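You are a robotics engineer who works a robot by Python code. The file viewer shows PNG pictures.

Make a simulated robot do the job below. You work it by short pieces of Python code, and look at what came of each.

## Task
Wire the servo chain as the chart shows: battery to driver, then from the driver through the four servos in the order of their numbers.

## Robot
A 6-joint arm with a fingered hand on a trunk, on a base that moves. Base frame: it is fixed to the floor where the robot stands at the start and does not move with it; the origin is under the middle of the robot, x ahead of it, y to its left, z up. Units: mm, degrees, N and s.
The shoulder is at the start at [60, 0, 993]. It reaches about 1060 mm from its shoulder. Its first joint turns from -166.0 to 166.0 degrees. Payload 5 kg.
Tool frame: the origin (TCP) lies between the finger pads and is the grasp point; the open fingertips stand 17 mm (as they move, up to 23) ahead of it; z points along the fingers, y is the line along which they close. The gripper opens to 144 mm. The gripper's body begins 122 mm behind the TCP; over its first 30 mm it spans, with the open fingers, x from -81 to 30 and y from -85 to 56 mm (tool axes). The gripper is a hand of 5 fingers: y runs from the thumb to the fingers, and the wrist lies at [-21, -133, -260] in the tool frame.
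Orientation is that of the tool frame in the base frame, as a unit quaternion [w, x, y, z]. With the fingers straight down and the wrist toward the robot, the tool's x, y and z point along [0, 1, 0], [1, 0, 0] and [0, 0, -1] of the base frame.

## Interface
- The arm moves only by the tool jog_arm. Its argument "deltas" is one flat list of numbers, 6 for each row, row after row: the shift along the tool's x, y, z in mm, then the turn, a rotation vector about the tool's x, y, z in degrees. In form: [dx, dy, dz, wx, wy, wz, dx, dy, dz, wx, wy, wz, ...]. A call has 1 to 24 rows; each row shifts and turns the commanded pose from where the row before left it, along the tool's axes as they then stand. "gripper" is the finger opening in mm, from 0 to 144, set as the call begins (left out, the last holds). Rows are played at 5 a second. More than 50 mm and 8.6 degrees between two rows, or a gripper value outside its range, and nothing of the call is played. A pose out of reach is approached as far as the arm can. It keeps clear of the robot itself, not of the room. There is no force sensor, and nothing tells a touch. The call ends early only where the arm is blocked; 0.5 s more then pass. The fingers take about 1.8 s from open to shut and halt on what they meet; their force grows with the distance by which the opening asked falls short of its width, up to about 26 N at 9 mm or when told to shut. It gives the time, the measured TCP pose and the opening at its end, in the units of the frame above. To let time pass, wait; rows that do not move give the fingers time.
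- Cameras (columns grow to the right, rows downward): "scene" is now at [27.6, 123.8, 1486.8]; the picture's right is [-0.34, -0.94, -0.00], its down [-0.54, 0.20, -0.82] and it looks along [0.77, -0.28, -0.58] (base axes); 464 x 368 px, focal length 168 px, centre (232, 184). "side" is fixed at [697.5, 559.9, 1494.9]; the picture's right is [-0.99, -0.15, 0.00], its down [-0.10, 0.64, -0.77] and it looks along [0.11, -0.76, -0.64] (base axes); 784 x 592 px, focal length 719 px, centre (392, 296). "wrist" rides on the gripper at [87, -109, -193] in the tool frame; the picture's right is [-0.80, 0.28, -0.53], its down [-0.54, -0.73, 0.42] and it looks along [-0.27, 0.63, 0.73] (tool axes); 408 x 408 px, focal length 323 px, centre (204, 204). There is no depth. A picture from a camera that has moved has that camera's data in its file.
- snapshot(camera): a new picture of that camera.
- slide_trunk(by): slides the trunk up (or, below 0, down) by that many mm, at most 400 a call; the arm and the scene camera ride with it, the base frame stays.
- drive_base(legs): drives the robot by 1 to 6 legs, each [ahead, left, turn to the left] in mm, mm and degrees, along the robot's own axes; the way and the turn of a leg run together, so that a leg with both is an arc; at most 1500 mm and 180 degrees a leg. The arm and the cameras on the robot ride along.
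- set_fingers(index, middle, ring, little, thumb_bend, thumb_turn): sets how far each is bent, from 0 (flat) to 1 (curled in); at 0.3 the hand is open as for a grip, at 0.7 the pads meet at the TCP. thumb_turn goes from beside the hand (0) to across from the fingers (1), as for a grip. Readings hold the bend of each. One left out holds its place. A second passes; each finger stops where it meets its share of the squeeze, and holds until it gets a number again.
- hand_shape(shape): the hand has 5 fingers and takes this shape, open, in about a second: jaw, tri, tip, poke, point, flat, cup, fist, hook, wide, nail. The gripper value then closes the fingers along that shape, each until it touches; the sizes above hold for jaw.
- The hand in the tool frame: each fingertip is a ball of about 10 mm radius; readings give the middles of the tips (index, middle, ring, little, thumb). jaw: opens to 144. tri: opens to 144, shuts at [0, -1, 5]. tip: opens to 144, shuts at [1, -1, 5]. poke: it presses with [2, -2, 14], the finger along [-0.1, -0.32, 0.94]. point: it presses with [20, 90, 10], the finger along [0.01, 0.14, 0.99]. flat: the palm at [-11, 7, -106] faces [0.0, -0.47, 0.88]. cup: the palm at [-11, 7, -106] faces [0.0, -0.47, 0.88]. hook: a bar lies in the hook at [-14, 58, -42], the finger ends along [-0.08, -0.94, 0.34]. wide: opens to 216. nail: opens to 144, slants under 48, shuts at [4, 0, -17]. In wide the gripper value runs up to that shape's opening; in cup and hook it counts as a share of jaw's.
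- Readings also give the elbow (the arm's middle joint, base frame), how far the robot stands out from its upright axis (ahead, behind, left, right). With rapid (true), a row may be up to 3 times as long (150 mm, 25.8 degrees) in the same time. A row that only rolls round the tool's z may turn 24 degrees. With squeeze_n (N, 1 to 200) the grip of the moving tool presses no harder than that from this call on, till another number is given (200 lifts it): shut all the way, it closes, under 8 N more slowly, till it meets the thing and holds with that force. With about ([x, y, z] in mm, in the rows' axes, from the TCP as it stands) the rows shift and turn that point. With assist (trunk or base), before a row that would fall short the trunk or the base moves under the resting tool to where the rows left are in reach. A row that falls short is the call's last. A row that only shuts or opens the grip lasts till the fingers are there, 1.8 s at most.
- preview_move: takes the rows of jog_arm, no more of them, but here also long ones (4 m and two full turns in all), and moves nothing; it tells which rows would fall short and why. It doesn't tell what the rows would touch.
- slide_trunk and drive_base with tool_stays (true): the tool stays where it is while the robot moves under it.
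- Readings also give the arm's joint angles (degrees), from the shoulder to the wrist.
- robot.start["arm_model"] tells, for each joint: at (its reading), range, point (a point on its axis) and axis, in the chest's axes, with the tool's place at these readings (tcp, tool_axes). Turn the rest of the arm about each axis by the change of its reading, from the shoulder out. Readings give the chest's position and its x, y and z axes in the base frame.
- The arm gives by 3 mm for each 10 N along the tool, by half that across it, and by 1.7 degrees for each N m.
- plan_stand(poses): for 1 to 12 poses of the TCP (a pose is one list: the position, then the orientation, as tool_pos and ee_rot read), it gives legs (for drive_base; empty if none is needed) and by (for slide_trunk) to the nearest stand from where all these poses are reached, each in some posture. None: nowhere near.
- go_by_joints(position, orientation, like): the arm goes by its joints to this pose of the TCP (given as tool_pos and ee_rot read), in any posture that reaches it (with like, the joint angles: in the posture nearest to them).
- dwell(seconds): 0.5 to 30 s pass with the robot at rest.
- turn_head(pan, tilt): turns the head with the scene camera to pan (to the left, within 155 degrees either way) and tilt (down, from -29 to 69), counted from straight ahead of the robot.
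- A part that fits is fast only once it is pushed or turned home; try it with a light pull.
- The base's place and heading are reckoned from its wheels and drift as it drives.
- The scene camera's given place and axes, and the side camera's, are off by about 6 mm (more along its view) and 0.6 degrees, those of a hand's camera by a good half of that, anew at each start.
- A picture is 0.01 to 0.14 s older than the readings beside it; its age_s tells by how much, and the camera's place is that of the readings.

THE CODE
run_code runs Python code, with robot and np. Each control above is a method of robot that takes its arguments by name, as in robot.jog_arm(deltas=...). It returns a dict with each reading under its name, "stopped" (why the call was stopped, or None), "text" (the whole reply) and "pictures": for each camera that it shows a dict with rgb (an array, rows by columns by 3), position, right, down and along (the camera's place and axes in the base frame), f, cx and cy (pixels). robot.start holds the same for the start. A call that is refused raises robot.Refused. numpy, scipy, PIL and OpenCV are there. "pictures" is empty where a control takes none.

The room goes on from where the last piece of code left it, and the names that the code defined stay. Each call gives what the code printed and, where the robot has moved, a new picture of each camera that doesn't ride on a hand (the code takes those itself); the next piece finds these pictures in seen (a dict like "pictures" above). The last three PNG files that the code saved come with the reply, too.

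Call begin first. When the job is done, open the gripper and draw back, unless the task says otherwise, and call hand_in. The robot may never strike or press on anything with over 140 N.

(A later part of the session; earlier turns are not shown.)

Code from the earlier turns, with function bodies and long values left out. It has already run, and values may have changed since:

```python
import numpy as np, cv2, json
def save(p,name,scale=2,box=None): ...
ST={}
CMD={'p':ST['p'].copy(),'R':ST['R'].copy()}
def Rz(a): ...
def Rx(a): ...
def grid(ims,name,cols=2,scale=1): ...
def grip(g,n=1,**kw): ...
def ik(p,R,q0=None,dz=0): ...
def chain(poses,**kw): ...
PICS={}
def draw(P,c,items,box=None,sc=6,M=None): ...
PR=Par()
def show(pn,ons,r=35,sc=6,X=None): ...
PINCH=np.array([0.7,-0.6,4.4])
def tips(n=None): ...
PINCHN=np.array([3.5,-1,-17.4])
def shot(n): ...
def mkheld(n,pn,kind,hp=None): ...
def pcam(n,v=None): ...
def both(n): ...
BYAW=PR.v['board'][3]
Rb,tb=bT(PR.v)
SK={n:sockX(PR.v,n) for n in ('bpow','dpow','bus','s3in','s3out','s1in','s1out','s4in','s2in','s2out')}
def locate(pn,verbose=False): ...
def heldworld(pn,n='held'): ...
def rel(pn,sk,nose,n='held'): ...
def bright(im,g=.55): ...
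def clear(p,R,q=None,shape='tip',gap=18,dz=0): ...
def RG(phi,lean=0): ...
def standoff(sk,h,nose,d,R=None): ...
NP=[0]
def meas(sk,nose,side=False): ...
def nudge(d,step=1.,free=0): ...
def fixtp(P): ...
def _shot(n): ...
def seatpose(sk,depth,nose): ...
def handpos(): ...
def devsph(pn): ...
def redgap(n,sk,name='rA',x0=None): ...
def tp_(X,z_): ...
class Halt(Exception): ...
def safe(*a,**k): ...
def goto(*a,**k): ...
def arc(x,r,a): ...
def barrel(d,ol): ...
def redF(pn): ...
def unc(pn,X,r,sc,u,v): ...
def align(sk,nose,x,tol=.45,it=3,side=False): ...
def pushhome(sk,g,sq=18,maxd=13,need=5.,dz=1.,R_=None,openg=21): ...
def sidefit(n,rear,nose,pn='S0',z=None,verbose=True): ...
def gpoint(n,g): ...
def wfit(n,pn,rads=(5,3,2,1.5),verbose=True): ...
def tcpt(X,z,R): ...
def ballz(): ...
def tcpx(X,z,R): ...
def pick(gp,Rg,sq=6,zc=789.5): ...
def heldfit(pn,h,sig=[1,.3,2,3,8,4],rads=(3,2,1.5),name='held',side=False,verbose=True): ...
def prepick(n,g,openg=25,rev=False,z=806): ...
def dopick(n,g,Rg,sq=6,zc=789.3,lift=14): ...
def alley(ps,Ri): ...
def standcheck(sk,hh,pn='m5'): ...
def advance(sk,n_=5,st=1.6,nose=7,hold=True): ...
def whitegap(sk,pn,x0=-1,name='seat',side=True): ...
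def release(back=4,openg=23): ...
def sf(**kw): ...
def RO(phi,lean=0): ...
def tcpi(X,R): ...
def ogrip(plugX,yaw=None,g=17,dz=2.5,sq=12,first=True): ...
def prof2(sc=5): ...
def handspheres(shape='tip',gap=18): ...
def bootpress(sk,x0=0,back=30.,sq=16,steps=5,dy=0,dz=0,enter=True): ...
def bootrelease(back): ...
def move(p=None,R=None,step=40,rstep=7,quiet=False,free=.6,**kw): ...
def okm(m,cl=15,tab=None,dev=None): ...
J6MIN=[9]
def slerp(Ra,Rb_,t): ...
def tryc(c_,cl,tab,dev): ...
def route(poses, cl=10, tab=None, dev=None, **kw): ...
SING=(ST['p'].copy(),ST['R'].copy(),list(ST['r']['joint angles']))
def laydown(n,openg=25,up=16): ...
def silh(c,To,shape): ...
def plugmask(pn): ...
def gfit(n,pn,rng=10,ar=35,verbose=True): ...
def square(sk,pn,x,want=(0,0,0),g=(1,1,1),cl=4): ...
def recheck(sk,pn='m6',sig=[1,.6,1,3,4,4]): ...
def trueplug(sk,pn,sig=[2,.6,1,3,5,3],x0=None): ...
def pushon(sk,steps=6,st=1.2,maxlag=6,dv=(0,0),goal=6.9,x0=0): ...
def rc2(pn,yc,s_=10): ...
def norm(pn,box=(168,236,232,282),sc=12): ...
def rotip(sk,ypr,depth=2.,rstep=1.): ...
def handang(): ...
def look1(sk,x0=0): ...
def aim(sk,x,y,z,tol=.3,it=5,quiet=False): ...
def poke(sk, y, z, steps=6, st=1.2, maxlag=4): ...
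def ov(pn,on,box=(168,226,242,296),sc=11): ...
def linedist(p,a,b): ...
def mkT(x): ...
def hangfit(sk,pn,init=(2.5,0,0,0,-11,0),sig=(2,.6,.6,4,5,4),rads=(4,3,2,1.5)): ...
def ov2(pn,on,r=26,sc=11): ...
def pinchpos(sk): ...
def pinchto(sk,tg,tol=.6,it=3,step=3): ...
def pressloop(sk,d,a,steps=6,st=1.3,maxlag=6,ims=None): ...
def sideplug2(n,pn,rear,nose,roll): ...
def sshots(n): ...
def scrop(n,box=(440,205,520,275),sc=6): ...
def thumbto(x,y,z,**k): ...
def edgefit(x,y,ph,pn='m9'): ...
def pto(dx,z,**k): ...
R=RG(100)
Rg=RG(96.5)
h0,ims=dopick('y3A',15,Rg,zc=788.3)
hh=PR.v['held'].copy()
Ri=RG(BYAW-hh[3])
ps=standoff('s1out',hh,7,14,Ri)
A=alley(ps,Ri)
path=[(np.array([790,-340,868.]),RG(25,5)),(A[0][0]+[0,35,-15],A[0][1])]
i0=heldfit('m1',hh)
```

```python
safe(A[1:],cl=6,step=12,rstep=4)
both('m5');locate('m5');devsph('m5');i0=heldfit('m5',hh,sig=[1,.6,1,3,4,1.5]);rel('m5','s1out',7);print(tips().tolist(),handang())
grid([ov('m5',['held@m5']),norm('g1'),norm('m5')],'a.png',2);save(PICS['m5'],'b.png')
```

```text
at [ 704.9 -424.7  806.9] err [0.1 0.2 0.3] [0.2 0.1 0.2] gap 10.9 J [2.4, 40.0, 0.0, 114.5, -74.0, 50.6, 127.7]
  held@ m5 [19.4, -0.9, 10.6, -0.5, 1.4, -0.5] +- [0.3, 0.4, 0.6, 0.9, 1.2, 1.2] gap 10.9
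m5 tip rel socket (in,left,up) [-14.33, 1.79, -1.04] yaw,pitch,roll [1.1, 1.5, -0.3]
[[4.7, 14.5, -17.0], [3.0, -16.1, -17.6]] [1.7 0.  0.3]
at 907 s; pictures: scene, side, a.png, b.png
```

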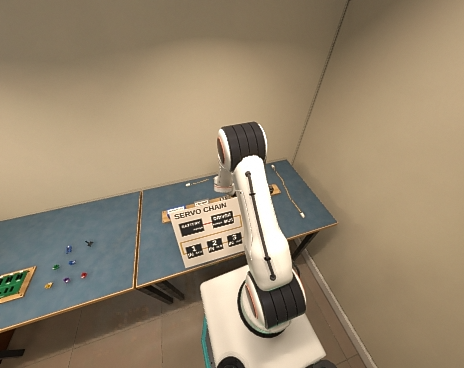

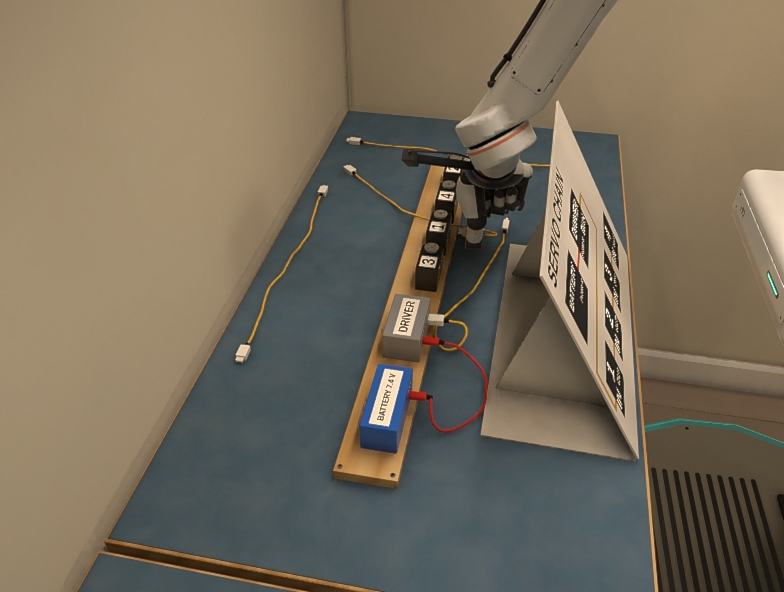

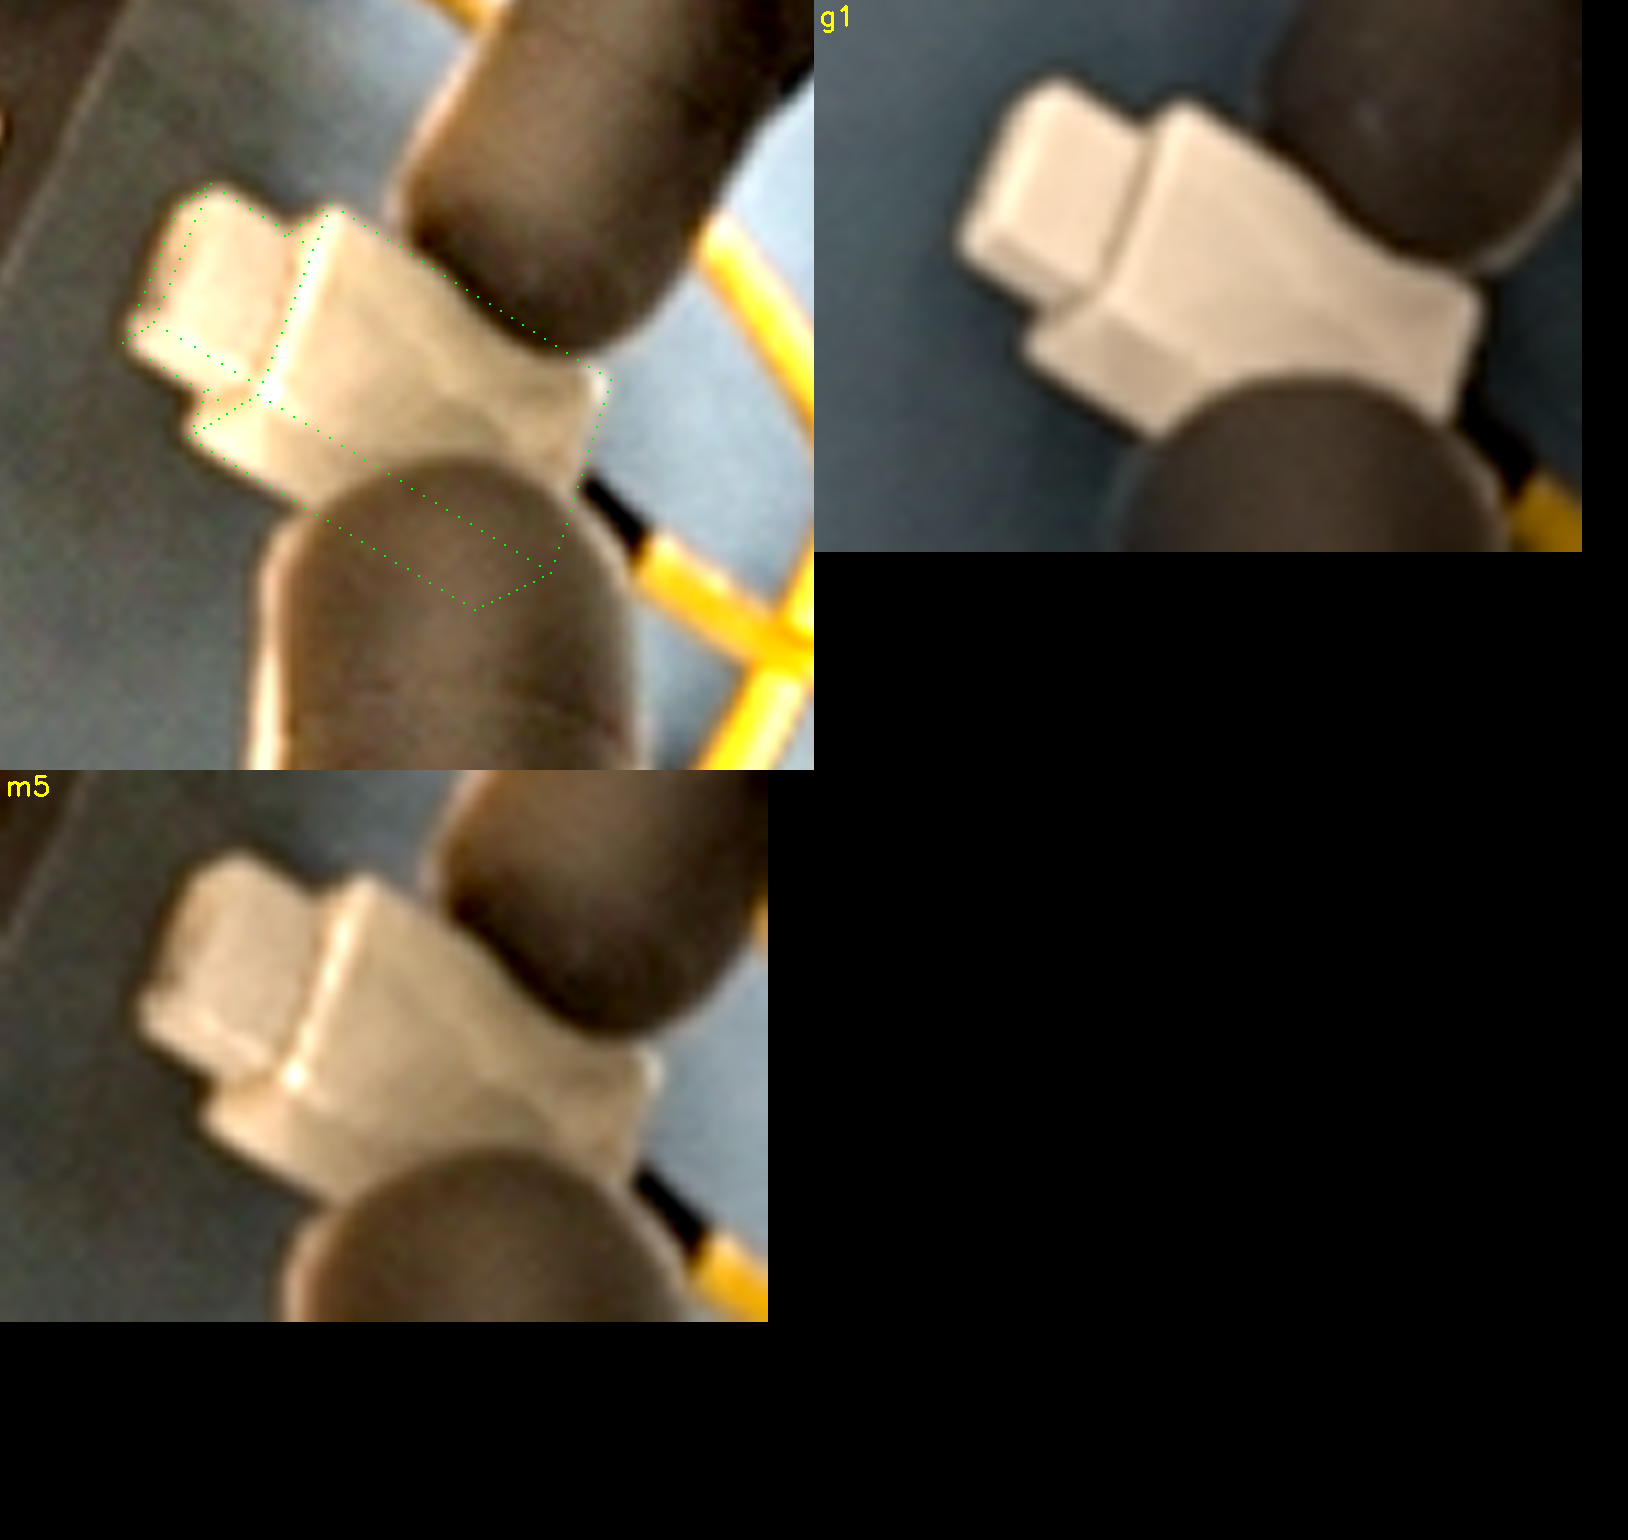

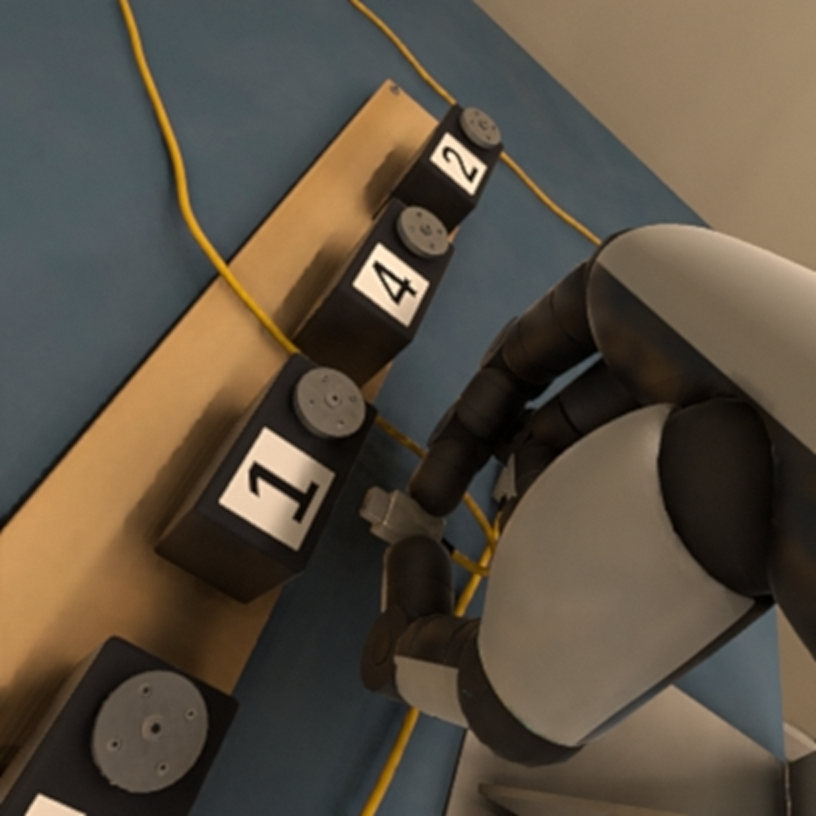

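```python
square('s1out','m5',-7,g=(.8,.6,0))
aim('s1out',-4,0,.3,tol=.5);aim('s1out',-1.5,0,.3)
def feed(sk,y,z,steps=6,st=1.2,maxlag=4.5,box=(176,238,232,280)):
    ims=[];cy=cz=0
    for i in range(steps):
        nudge([st,cy,cz],1);NP[0]+=1;n='k%d'%NP[0];shot(n);locate(n);R,t=heldworld(n);h=Rb.T@(t+R[:,0]*7-SK[sk]);lag=Rb.T@(ST['p']-CMD['p'])
        print(n,'hand',np.round(h,1),'lag',np.round(lag,1),'gap',ST['r']['finger_gap'])
        o=mkheld('held',n,'white');im=ov(n,[o[1]],box,9);cv2.putText(im,'%s %.1f'%(n,h[0]),(5,25),0,.8,(255,0,0),2);ims.append(im)
        cy,cz=(.6*(y-h[1]),.6*(z-h[2])) if h[0]<1.2 else (0,0)
        if -lag[0]>maxlag: break
    return ims
ims=feed('s1out',0,.3,5);grip(0,n=2,squeeze_n=14);ims+=feed('s1out',0,.3,4)
grid(ims,'a.png',3)
```

```text
square {'chart': 21, 'dev': 17, 'table': 34, 'wall': 214, 'rwall': 395}
aim [-4.2  0.2  0.5] tries 1 lag [-0.1 -0.5 -1.4]
aim [-1.9 -0.3  0.3] tries 2 lag [-0.3 -0.2 -0.4]
k157 hand [-0.5 -0.3  0.9] lag [ 0.2 -1.6  0.8] gap 10.6
k158 hand [ 0.  -0.3  0.4] lag [-0.2 -1.3 -0.4] gap 10.6
k159 hand [ 0.8 -0.1  0.3] lag [-1.   0.1  0.3] gap 10.6
k160 hand [1.6 0.  0.6] lag [-1.6 -0.6  0.7] gap 10.6
k161 hand [ 2.1 -0.1 -0. ] lag [-2.9 -1.5 -1.1] gap 10.9
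k162 hand [ 2.9 -0.4  0.6] lag [-1.6 -0.4 -1.4] gap 9.0
k163 hand [ 3.5 -0.3  0.7] lag [-2.3 -0.1 -1.3] gap 9.0
k164 hand [ 4.8 -0.   0.2] lag [-2.7  0.4 -0.8] gap 9.0
k165 hand [ 5.9 -0.2  0.5] lag [-3.7  0.2 -0.7] gap 9.0
at 915 s; pictures: scene, side, a.png
```

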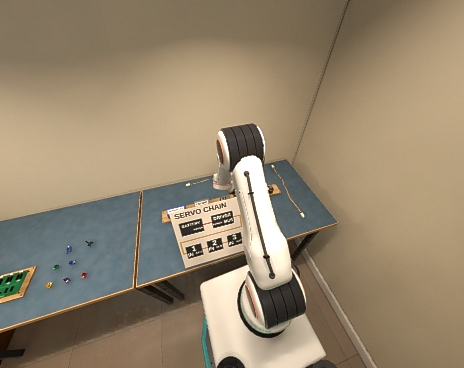

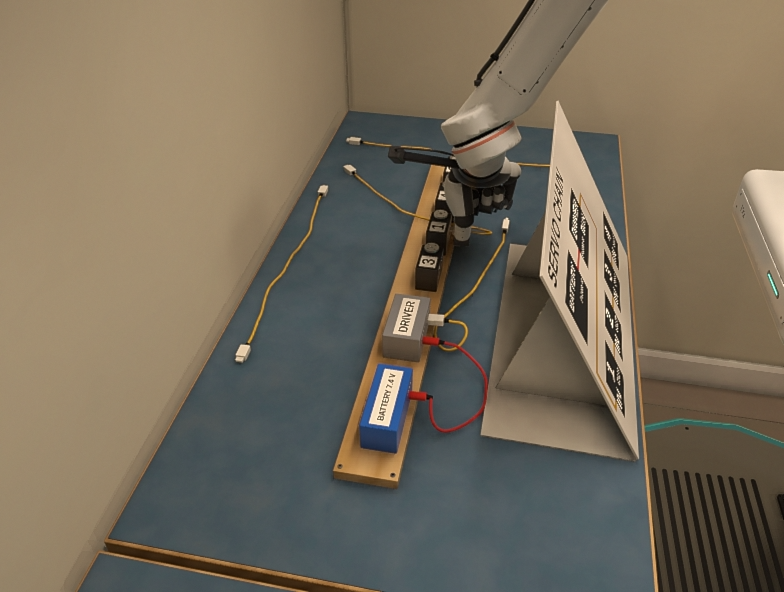

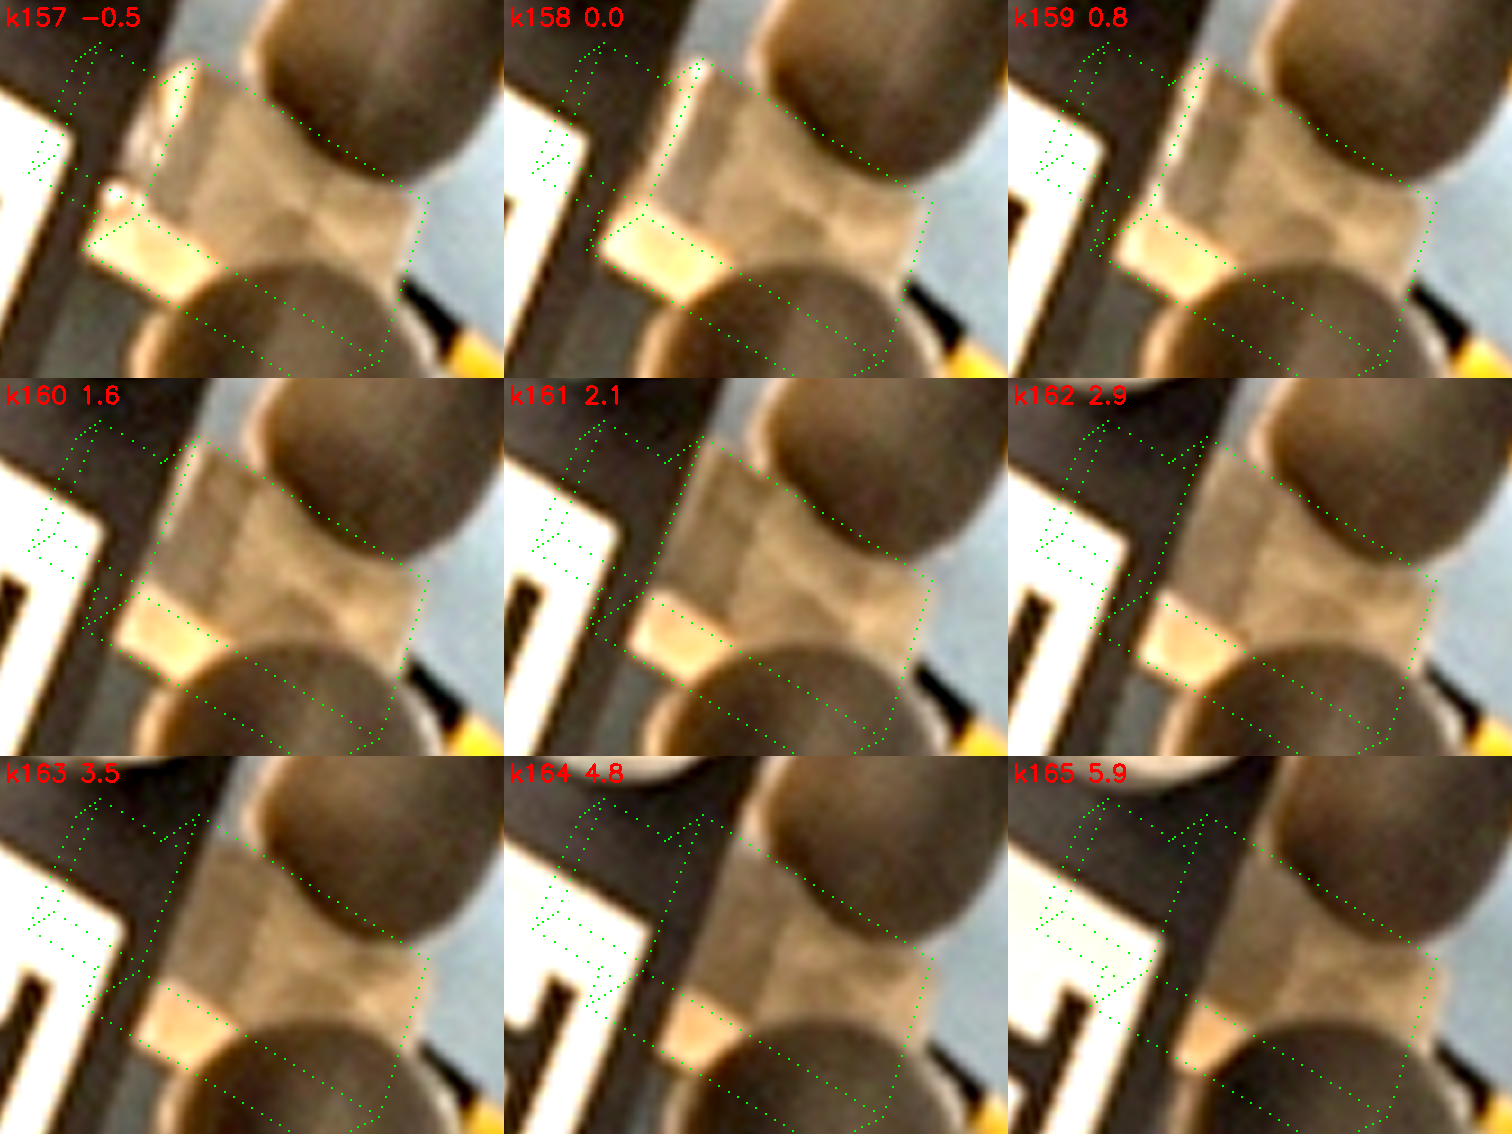

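```python
ims=feed('s1out',0,.3,6,st=1.3,maxlag=5.5)
grid(ims,'a.png',3)
```

```text
k166 hand [ 6.3 -0.2  0.8] lag [-4.6  0.2 -0.4] gap 9.0
k167 hand [ 9.  -0.2  1.4] lag [-2.5 -0.2  1.1] gap 8.9
k168 hand [ 9.5 -0.   1. ] lag [-3.5  0.   0.7] gap 9.0
k169 hand [ 9.6 -0.1  1.1] lag [-4.6  0.1  0.9] gap 8.9
k170 hand [10.2 -0.1  0.5] lag [-5.1  0.2 -0.1] gap 8.9
k171 hand [10.4 -0.1  0.7] lag [-6.2  0.2  0.1] gap 8.9
at 919 s; pictures: scene, side, a.png
```

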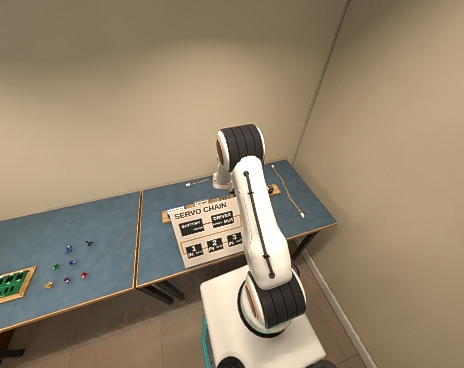

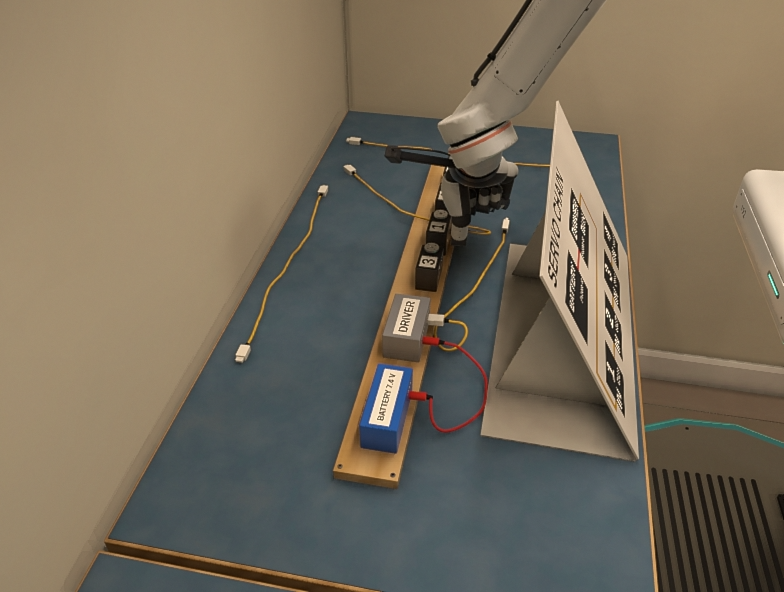

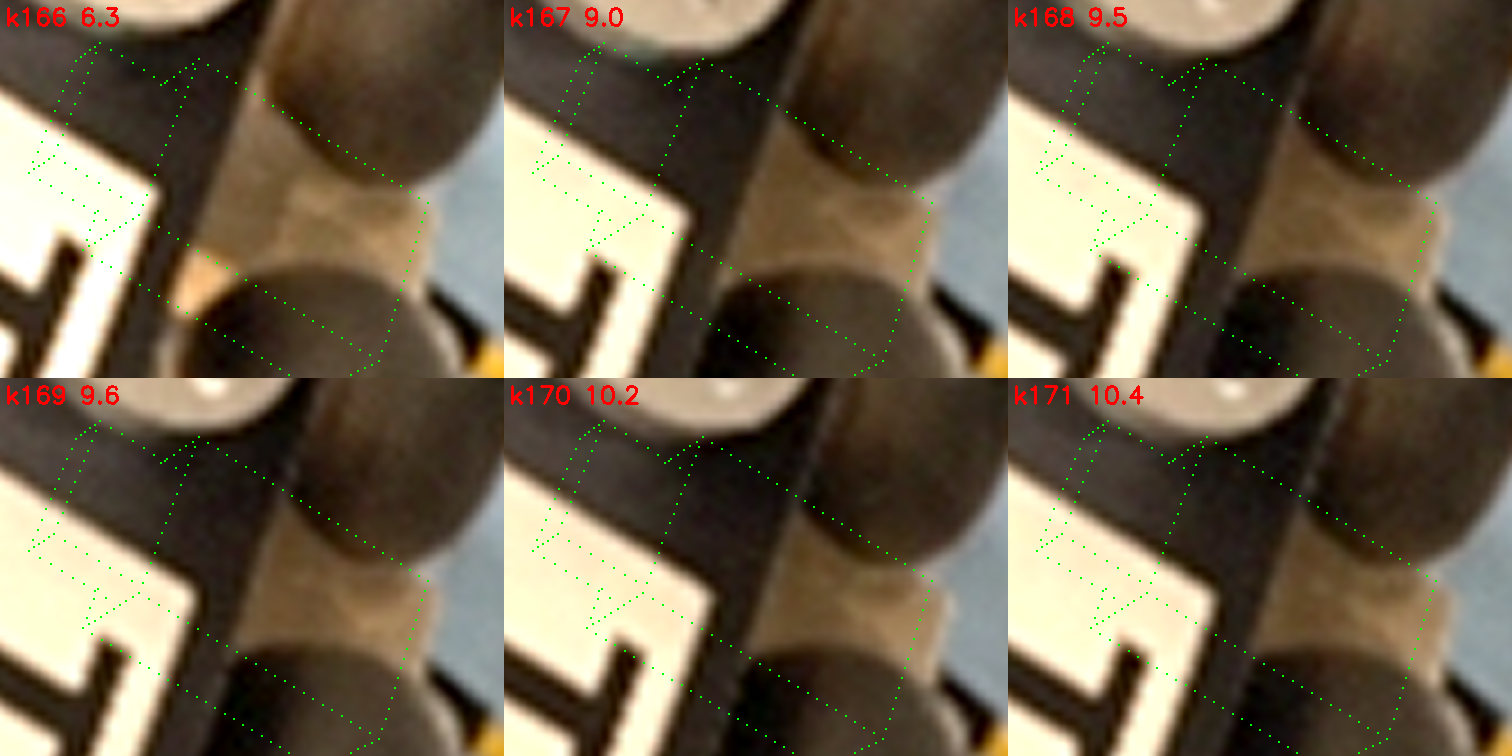

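```python
nudge([-6,0,0],1);n,q=handpos();R,t=heldworld(n);print('unloaded',Rb.T@(t+R[:,0]*7-SK['s1out']),Rb.T@(ST['p']-CMD['p']))
nudge([-2.2,0,0],1);n,q=handpos();R,t=heldworld(n);print('pulled',Rb.T@(t+R[:,0]*7-SK['s1out']),Rb.T@(ST['p']-CMD['p']))
nudge([1.5,0,0],1);release(0)
def viewseat(sk,pn='m8'):
    R=RG(BYAW);safe([(SK[sk]+Rb@[-46,0,36]-R@(PINCHN if ST['r']['shape']=='nail' else PINCH),R)],cl=3,step=8,rstep=2)
    both(pn);locate(pn);return whitegap(sk,pn,-.5)
d,ims=viewseat('s1out');grid([ov2('m8',['seat']),ov2('Sm8',['seat'],20,14)],'a.png',2)
```

```text
unloaded [9.5 0.5 1.1] [-1.4 -0.1 -0.7]
pulled [8.5 0.4 0.7] [-1.4  0.5 -0.5]
at [ 695.  -425.9  835.8] err [-0.4 -0.  -0.2] [-0.1 -0.3  0.1] gap 22.9 J [2.5, 35.3, 0.0, 117.0, -72.2, 52.5, 125.6]
   s1out shoulder [0.38, 0.1, 0.02] yaw,pitch,roll [-0.2, -0.3, -2.1]
at 927 s; pictures: scene, side, a.png
```

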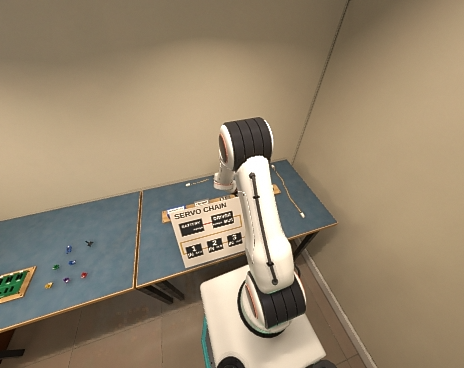

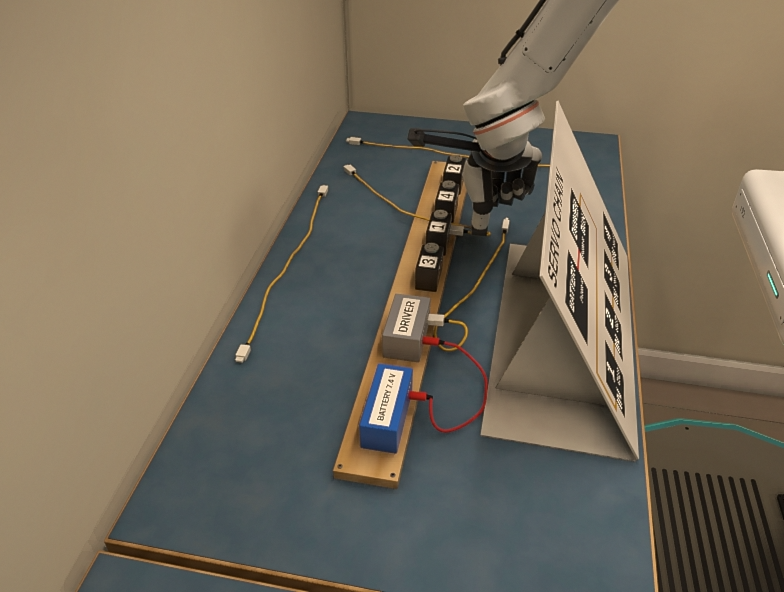

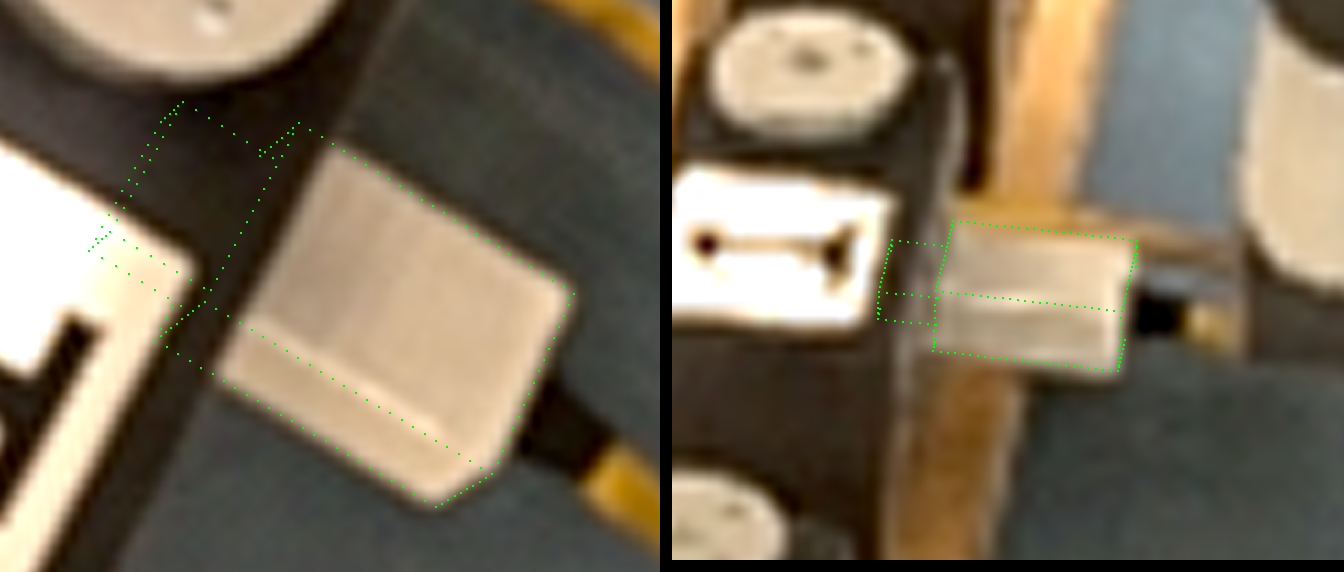

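```python
R=RG(-92)
path=[(tcpx([700,-450],880,RG(-10,6)),RG(-10,6)),(tcpx([685,-495],880,RG(-50,3)),RG(-50,3)),(tcpx([656,-484],860,R),R),(tcpx([655,-484],815,R),R)]
for m,q in chain(path): print(m,np.round(q))
safe(path,cl=8,step=14,rstep=5);grip(20,n=2)
ims=edgefit(653,-501,-98);gp=gpoint('y1B',12);R=RG(PR.v['y1B'][3]+3);print(clear(tcpx(gp,790,R),R,ik(tcpx(gp,790,R),R)[0],'nail',20))
grid(ims+[bright(draw(PICS['Sm9'],pcam('Sm9'),[],(430,160,560,270),5),.7)],'a.png',3)
```

```text
{'chart': 23, 'dev': 37, 'table': 76, 'wall': 192, 'rwall': 370, 'jump': 9, 'err': np.float64(0.0), 'j6': 58} [  6.  36.   0. 109. -64.  64. 109.]
{'chart': 26, 'dev': 31, 'table': 90, 'wall': 171, 'rwall': 342, 'jump': 3, 'err': np.float64(0.0), 'j6': 67} [ 13.  44.   0.  95. -53.  84. 118.]
{'chart': 19, 'dev': 24, 'table': 70, 'wall': 177, 'rwall': 295, 'jump': 3, 'err': np.float64(0.0), 'j6': 86} [ 19.  49.   0.  88. -39.  95. 140.]
{'chart': 34, 'dev': 13, 'table': 25, 'wall': 196, 'rwall': 295, 'jump': 3, 'err': np.float64(0.0), 'j6': 90} [ 19.  54.   0.  86. -37.  90. 142.]
at [ 655.3 -480.6  797.8] err [ 1.2 -0.1  0.2] [-0.2  0.  -0.1] gap 22.9 J [18.6, 54.2, 0.0, 86.2, -36.9, 90.0, 142.4]
[ 650.9 -502.1  787.1 -100.9   -0.    90. ]
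{'chart': 37, 'dev': 6, 'table': 0, 'wall': 196, 'rwall': 276}
at 934 s; pictures: scene, side, a.png
```

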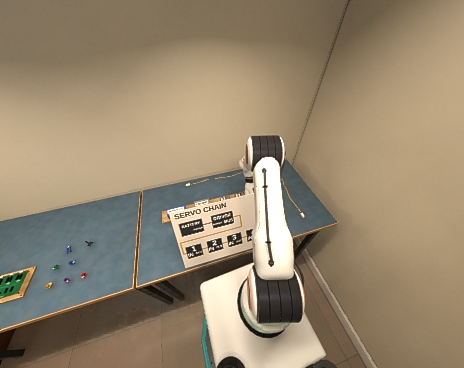

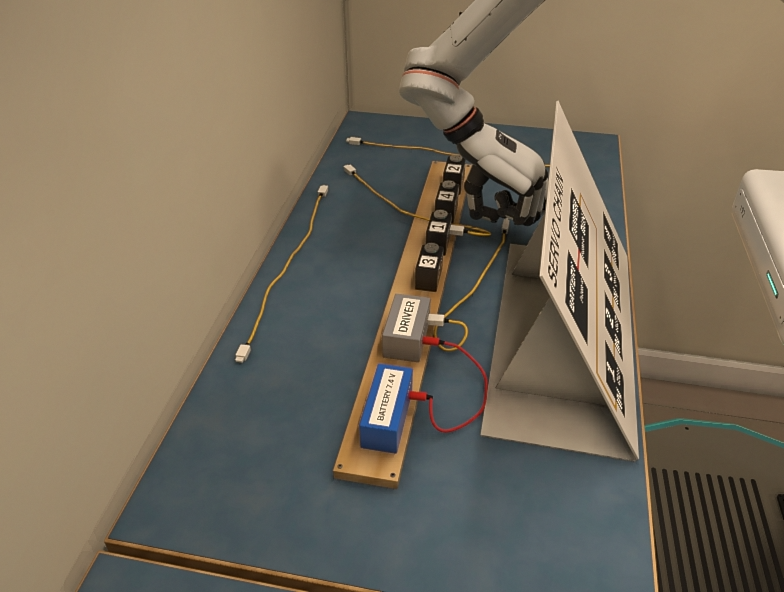

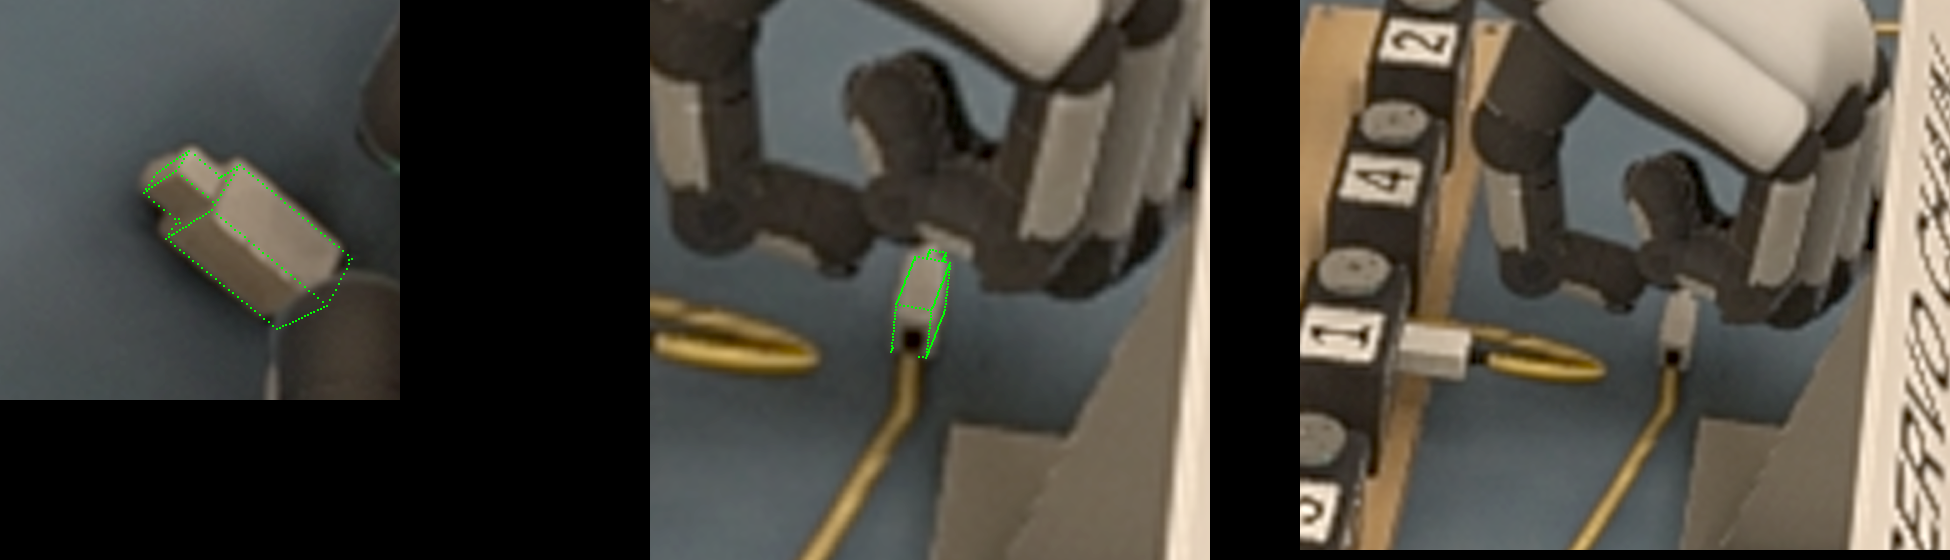

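```python
pick(gp,R,sq=6,zc=789.5)
move(CMD['p']+[0,0,20],step=4,quiet=True,free=0);both('g1');print(ST['r']['finger_gap'])
i0=norm('g1',(160,225,235,290),8)
R1=RG(-70,8);R2=RG(-35,12);R3=RG(-10,12)
path=[(tcpx([675,-480],870,R),R),(tcpx([730,-420],915,R1),R1),(tcpx([790,-340],925,R2),R2)]
for m,q in chain(path): print(m,np.round(q))
safe(path,cl=8,step=12,rstep=4);both('g2');print(ST['r']['finger_gap'])
grid([i0,norm('g2',(160,225,235,290),8),bright(draw(PICS['Sg2'],pcam('Sg2'),[],(360,150,520,370),4),.7)],'a.png',3)
```

```text
ball z 791.6 790.5 gap 7.5 [[4.5, 13.2, -16.7], [2.9, -13.4, -18.6]]
7.2
{'chart': 38, 'dev': 14, 'table': 39, 'wall': 175, 'rwall': 280, 'jump': 3, 'err': np.float64(0.0), 'j6': 94} [ 19.  51.   0.  83. -37. 100. 141.]
{'chart': 42, 'dev': 27, 'table': 89, 'wall': 132, 'rwall': 306, 'jump': 5, 'err': np.float64(0.0), 'j6': 102} [ 10.  50.   0.  77. -47. 109. 116.]
{'chart': 54, 'dev': 62, 'table': 126, 'wall': 61, 'rwall': 418, 'jump': 4, 'err': np.float64(0.0), 'j6': 108} [ -2.  52.   0.  71. -57. 108.  95.]
at [ 784.9 -337.2  908.2] err [ 1.2 -0.4 -0.5] [ 0.1  0.  -0.2] gap 7.3 J [-2.1, 52.3, 0.0, 70.9, -56.9, 108.2, 95.2]
7.3
at 947 s; pictures: scene, side, a.png
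```

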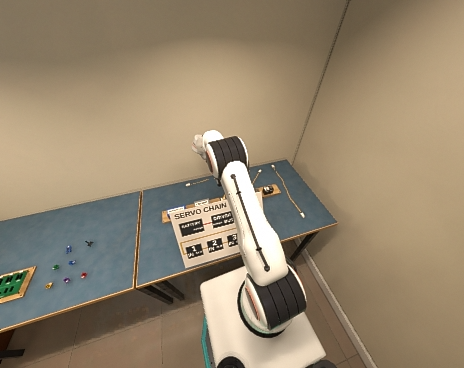

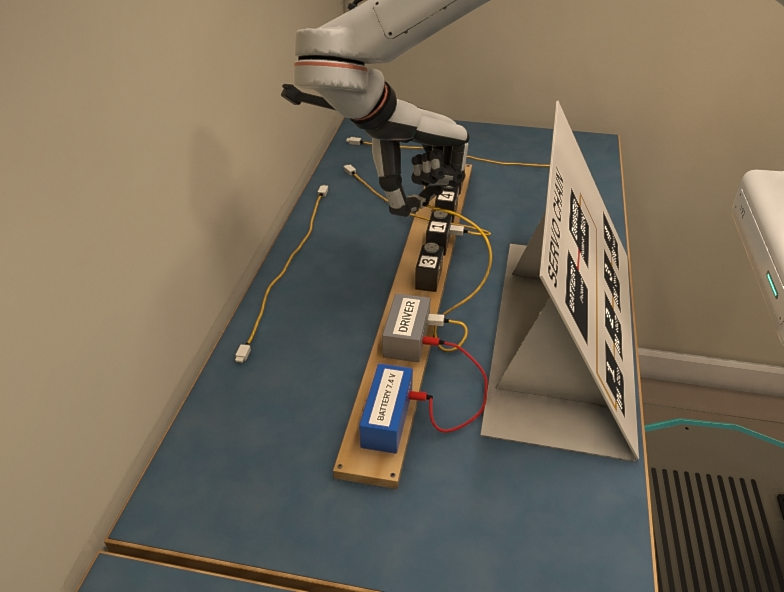

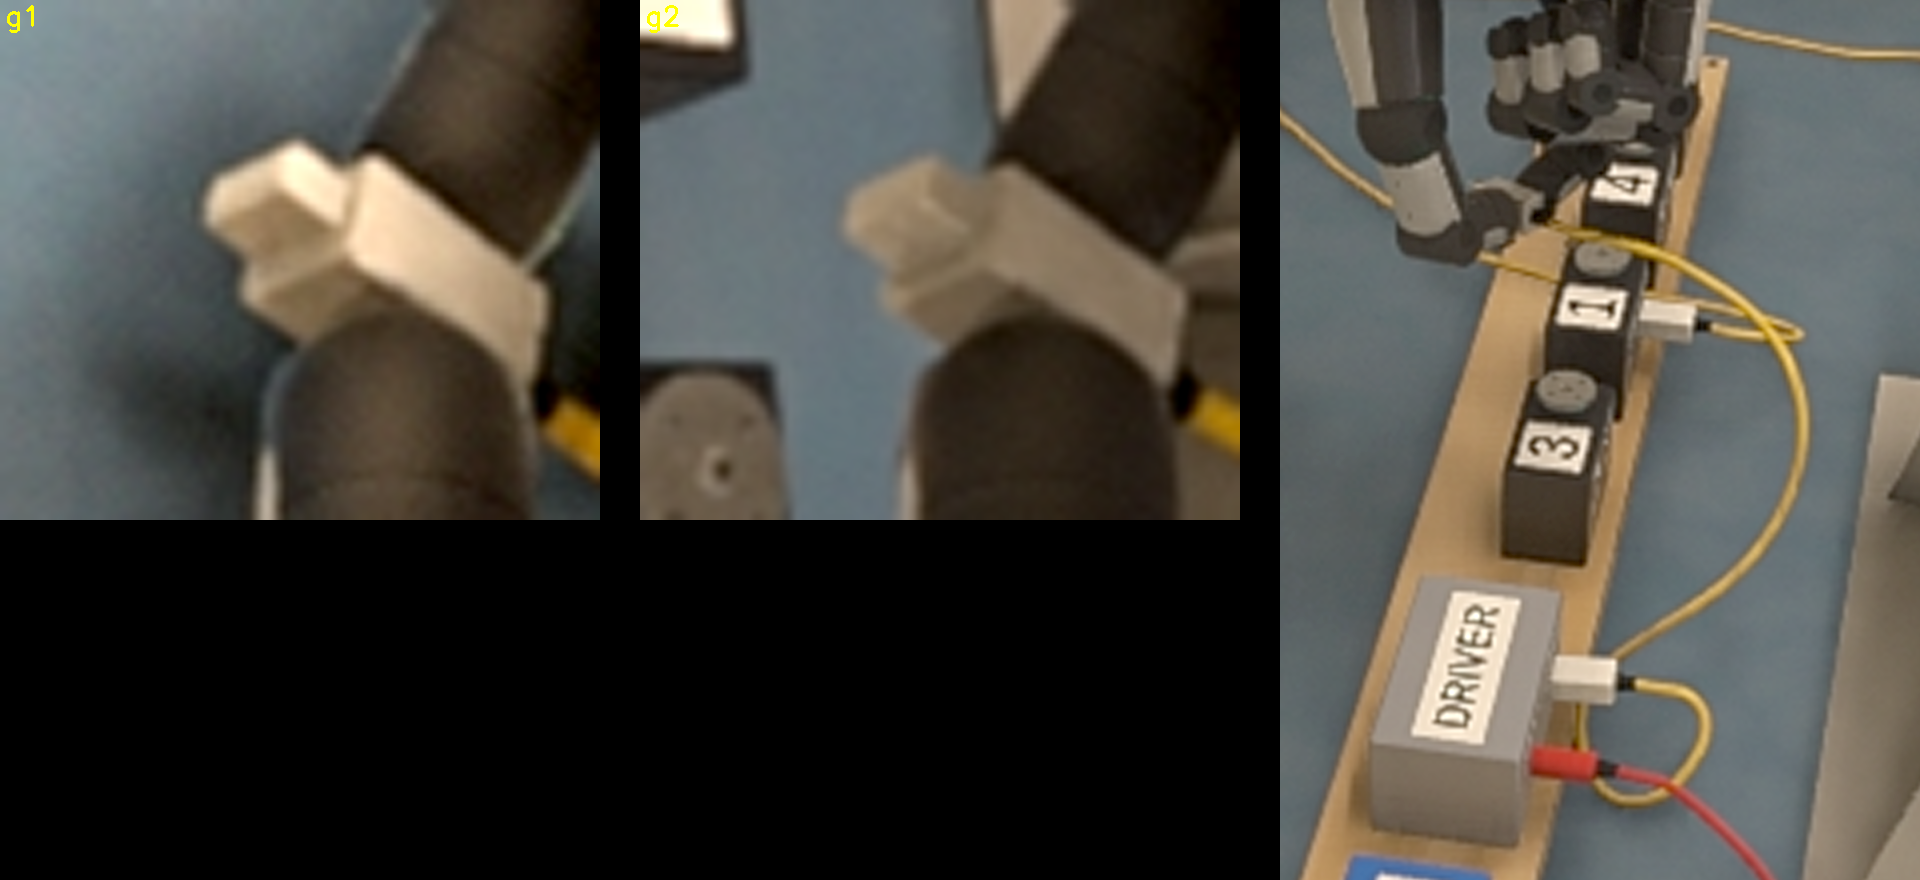

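```python
R4=RG(-3,0);R5=RG(-5,0)@Rx(14)
path=[(tcpx([850,-275],900,RG(-5,5)),RG(-5,5)),(tcpx([893,-262],850,R4),R4),(tcpx([892,-280],812,R5),R5),(tcpx([890,-282],797,R5),R5)]
for m,q in chain(path): print(m,np.round(q))
safe(path[:3],cl=6,step=10,rstep=4);sshots('Sq');ims=[scrop('Sq',(320,240,500,380),4)]
move(*path[3],step=3,quiet=True,free=0);print(ballz())
grip(27,n=4);move(CMD['p']+[0,0,28],step=5,quiet=True);move(tcpx([886,-280],830,R4),R4,step=6,rstep=4,quiet=True)
both('m9');ims+=[scrop('Sm9',(320,240,500,380),4),bright(draw(PICS['m9'],pcam('m9'),[],(90,220,250,380),4),.7)]
grid(ims,'a.png',3)
```

```text
{'chart': 107, 'dev': 60, 'table': 110, 'wall': 57, 'rwall': 500, 'jump': 4, 'err': np.float64(0.0), 'j6': 86} [-11.  52.   0.  75. -61.  86.  96.]
{'chart': 121, 'dev': 47, 'table': 60, 'wall': 43, 'rwall': 558, 'jump': 3, 'err': np.float64(0.0), 'j6': 80} [-12.  60.   0.  68. -62.  80. 102.]
{'chart': 119, 'dev': 10, 'table': 18, 'wall': 40, 'rwall': 541, 'jump': 6, 'err': np.float64(0.0), 'j6': 66} [ -5.  59.   0.  72. -45.  66.  99.]
{'chart': 109, 'dev': 7, 'table': 3, 'wall': 42, 'rwall': 539, 'jump': 1, 'err': np.float64(0.0), 'j6': 64} [ -5.  61.   0.  72. -45.  64. 100.]
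at [ 887.4 -275.2  795. ] err [-1.4  1.3  0.1] [ 0.  -0.2  0.1] gap 7.3 J [-5.6, 58.8, 0.0, 73.0, -45.4, 65.1, 99.9]
797.4359085735755
at 960 s; pictures: scene, side
```

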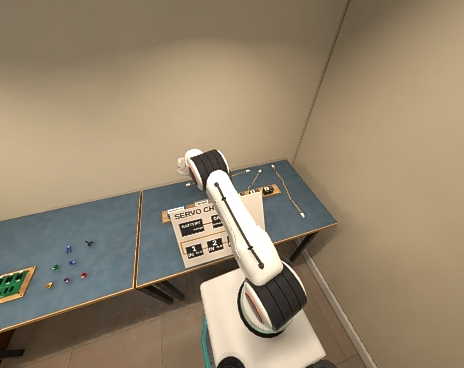

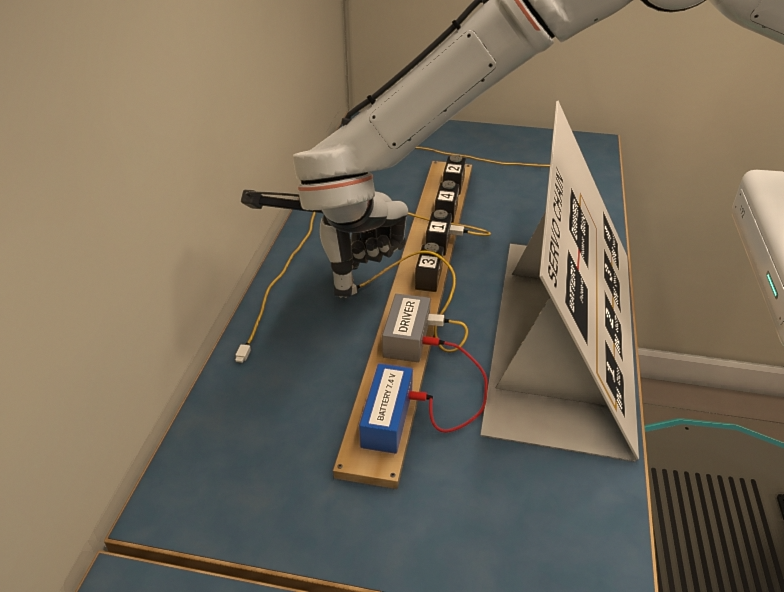

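```python
grid(ims,'e.png',3)
```

```text
at 960 s; pictures: none, as the robot has not moved
```

```python
grid(ims,'a.png',2)
```

```text
at 960 s; pictures: a.png
```

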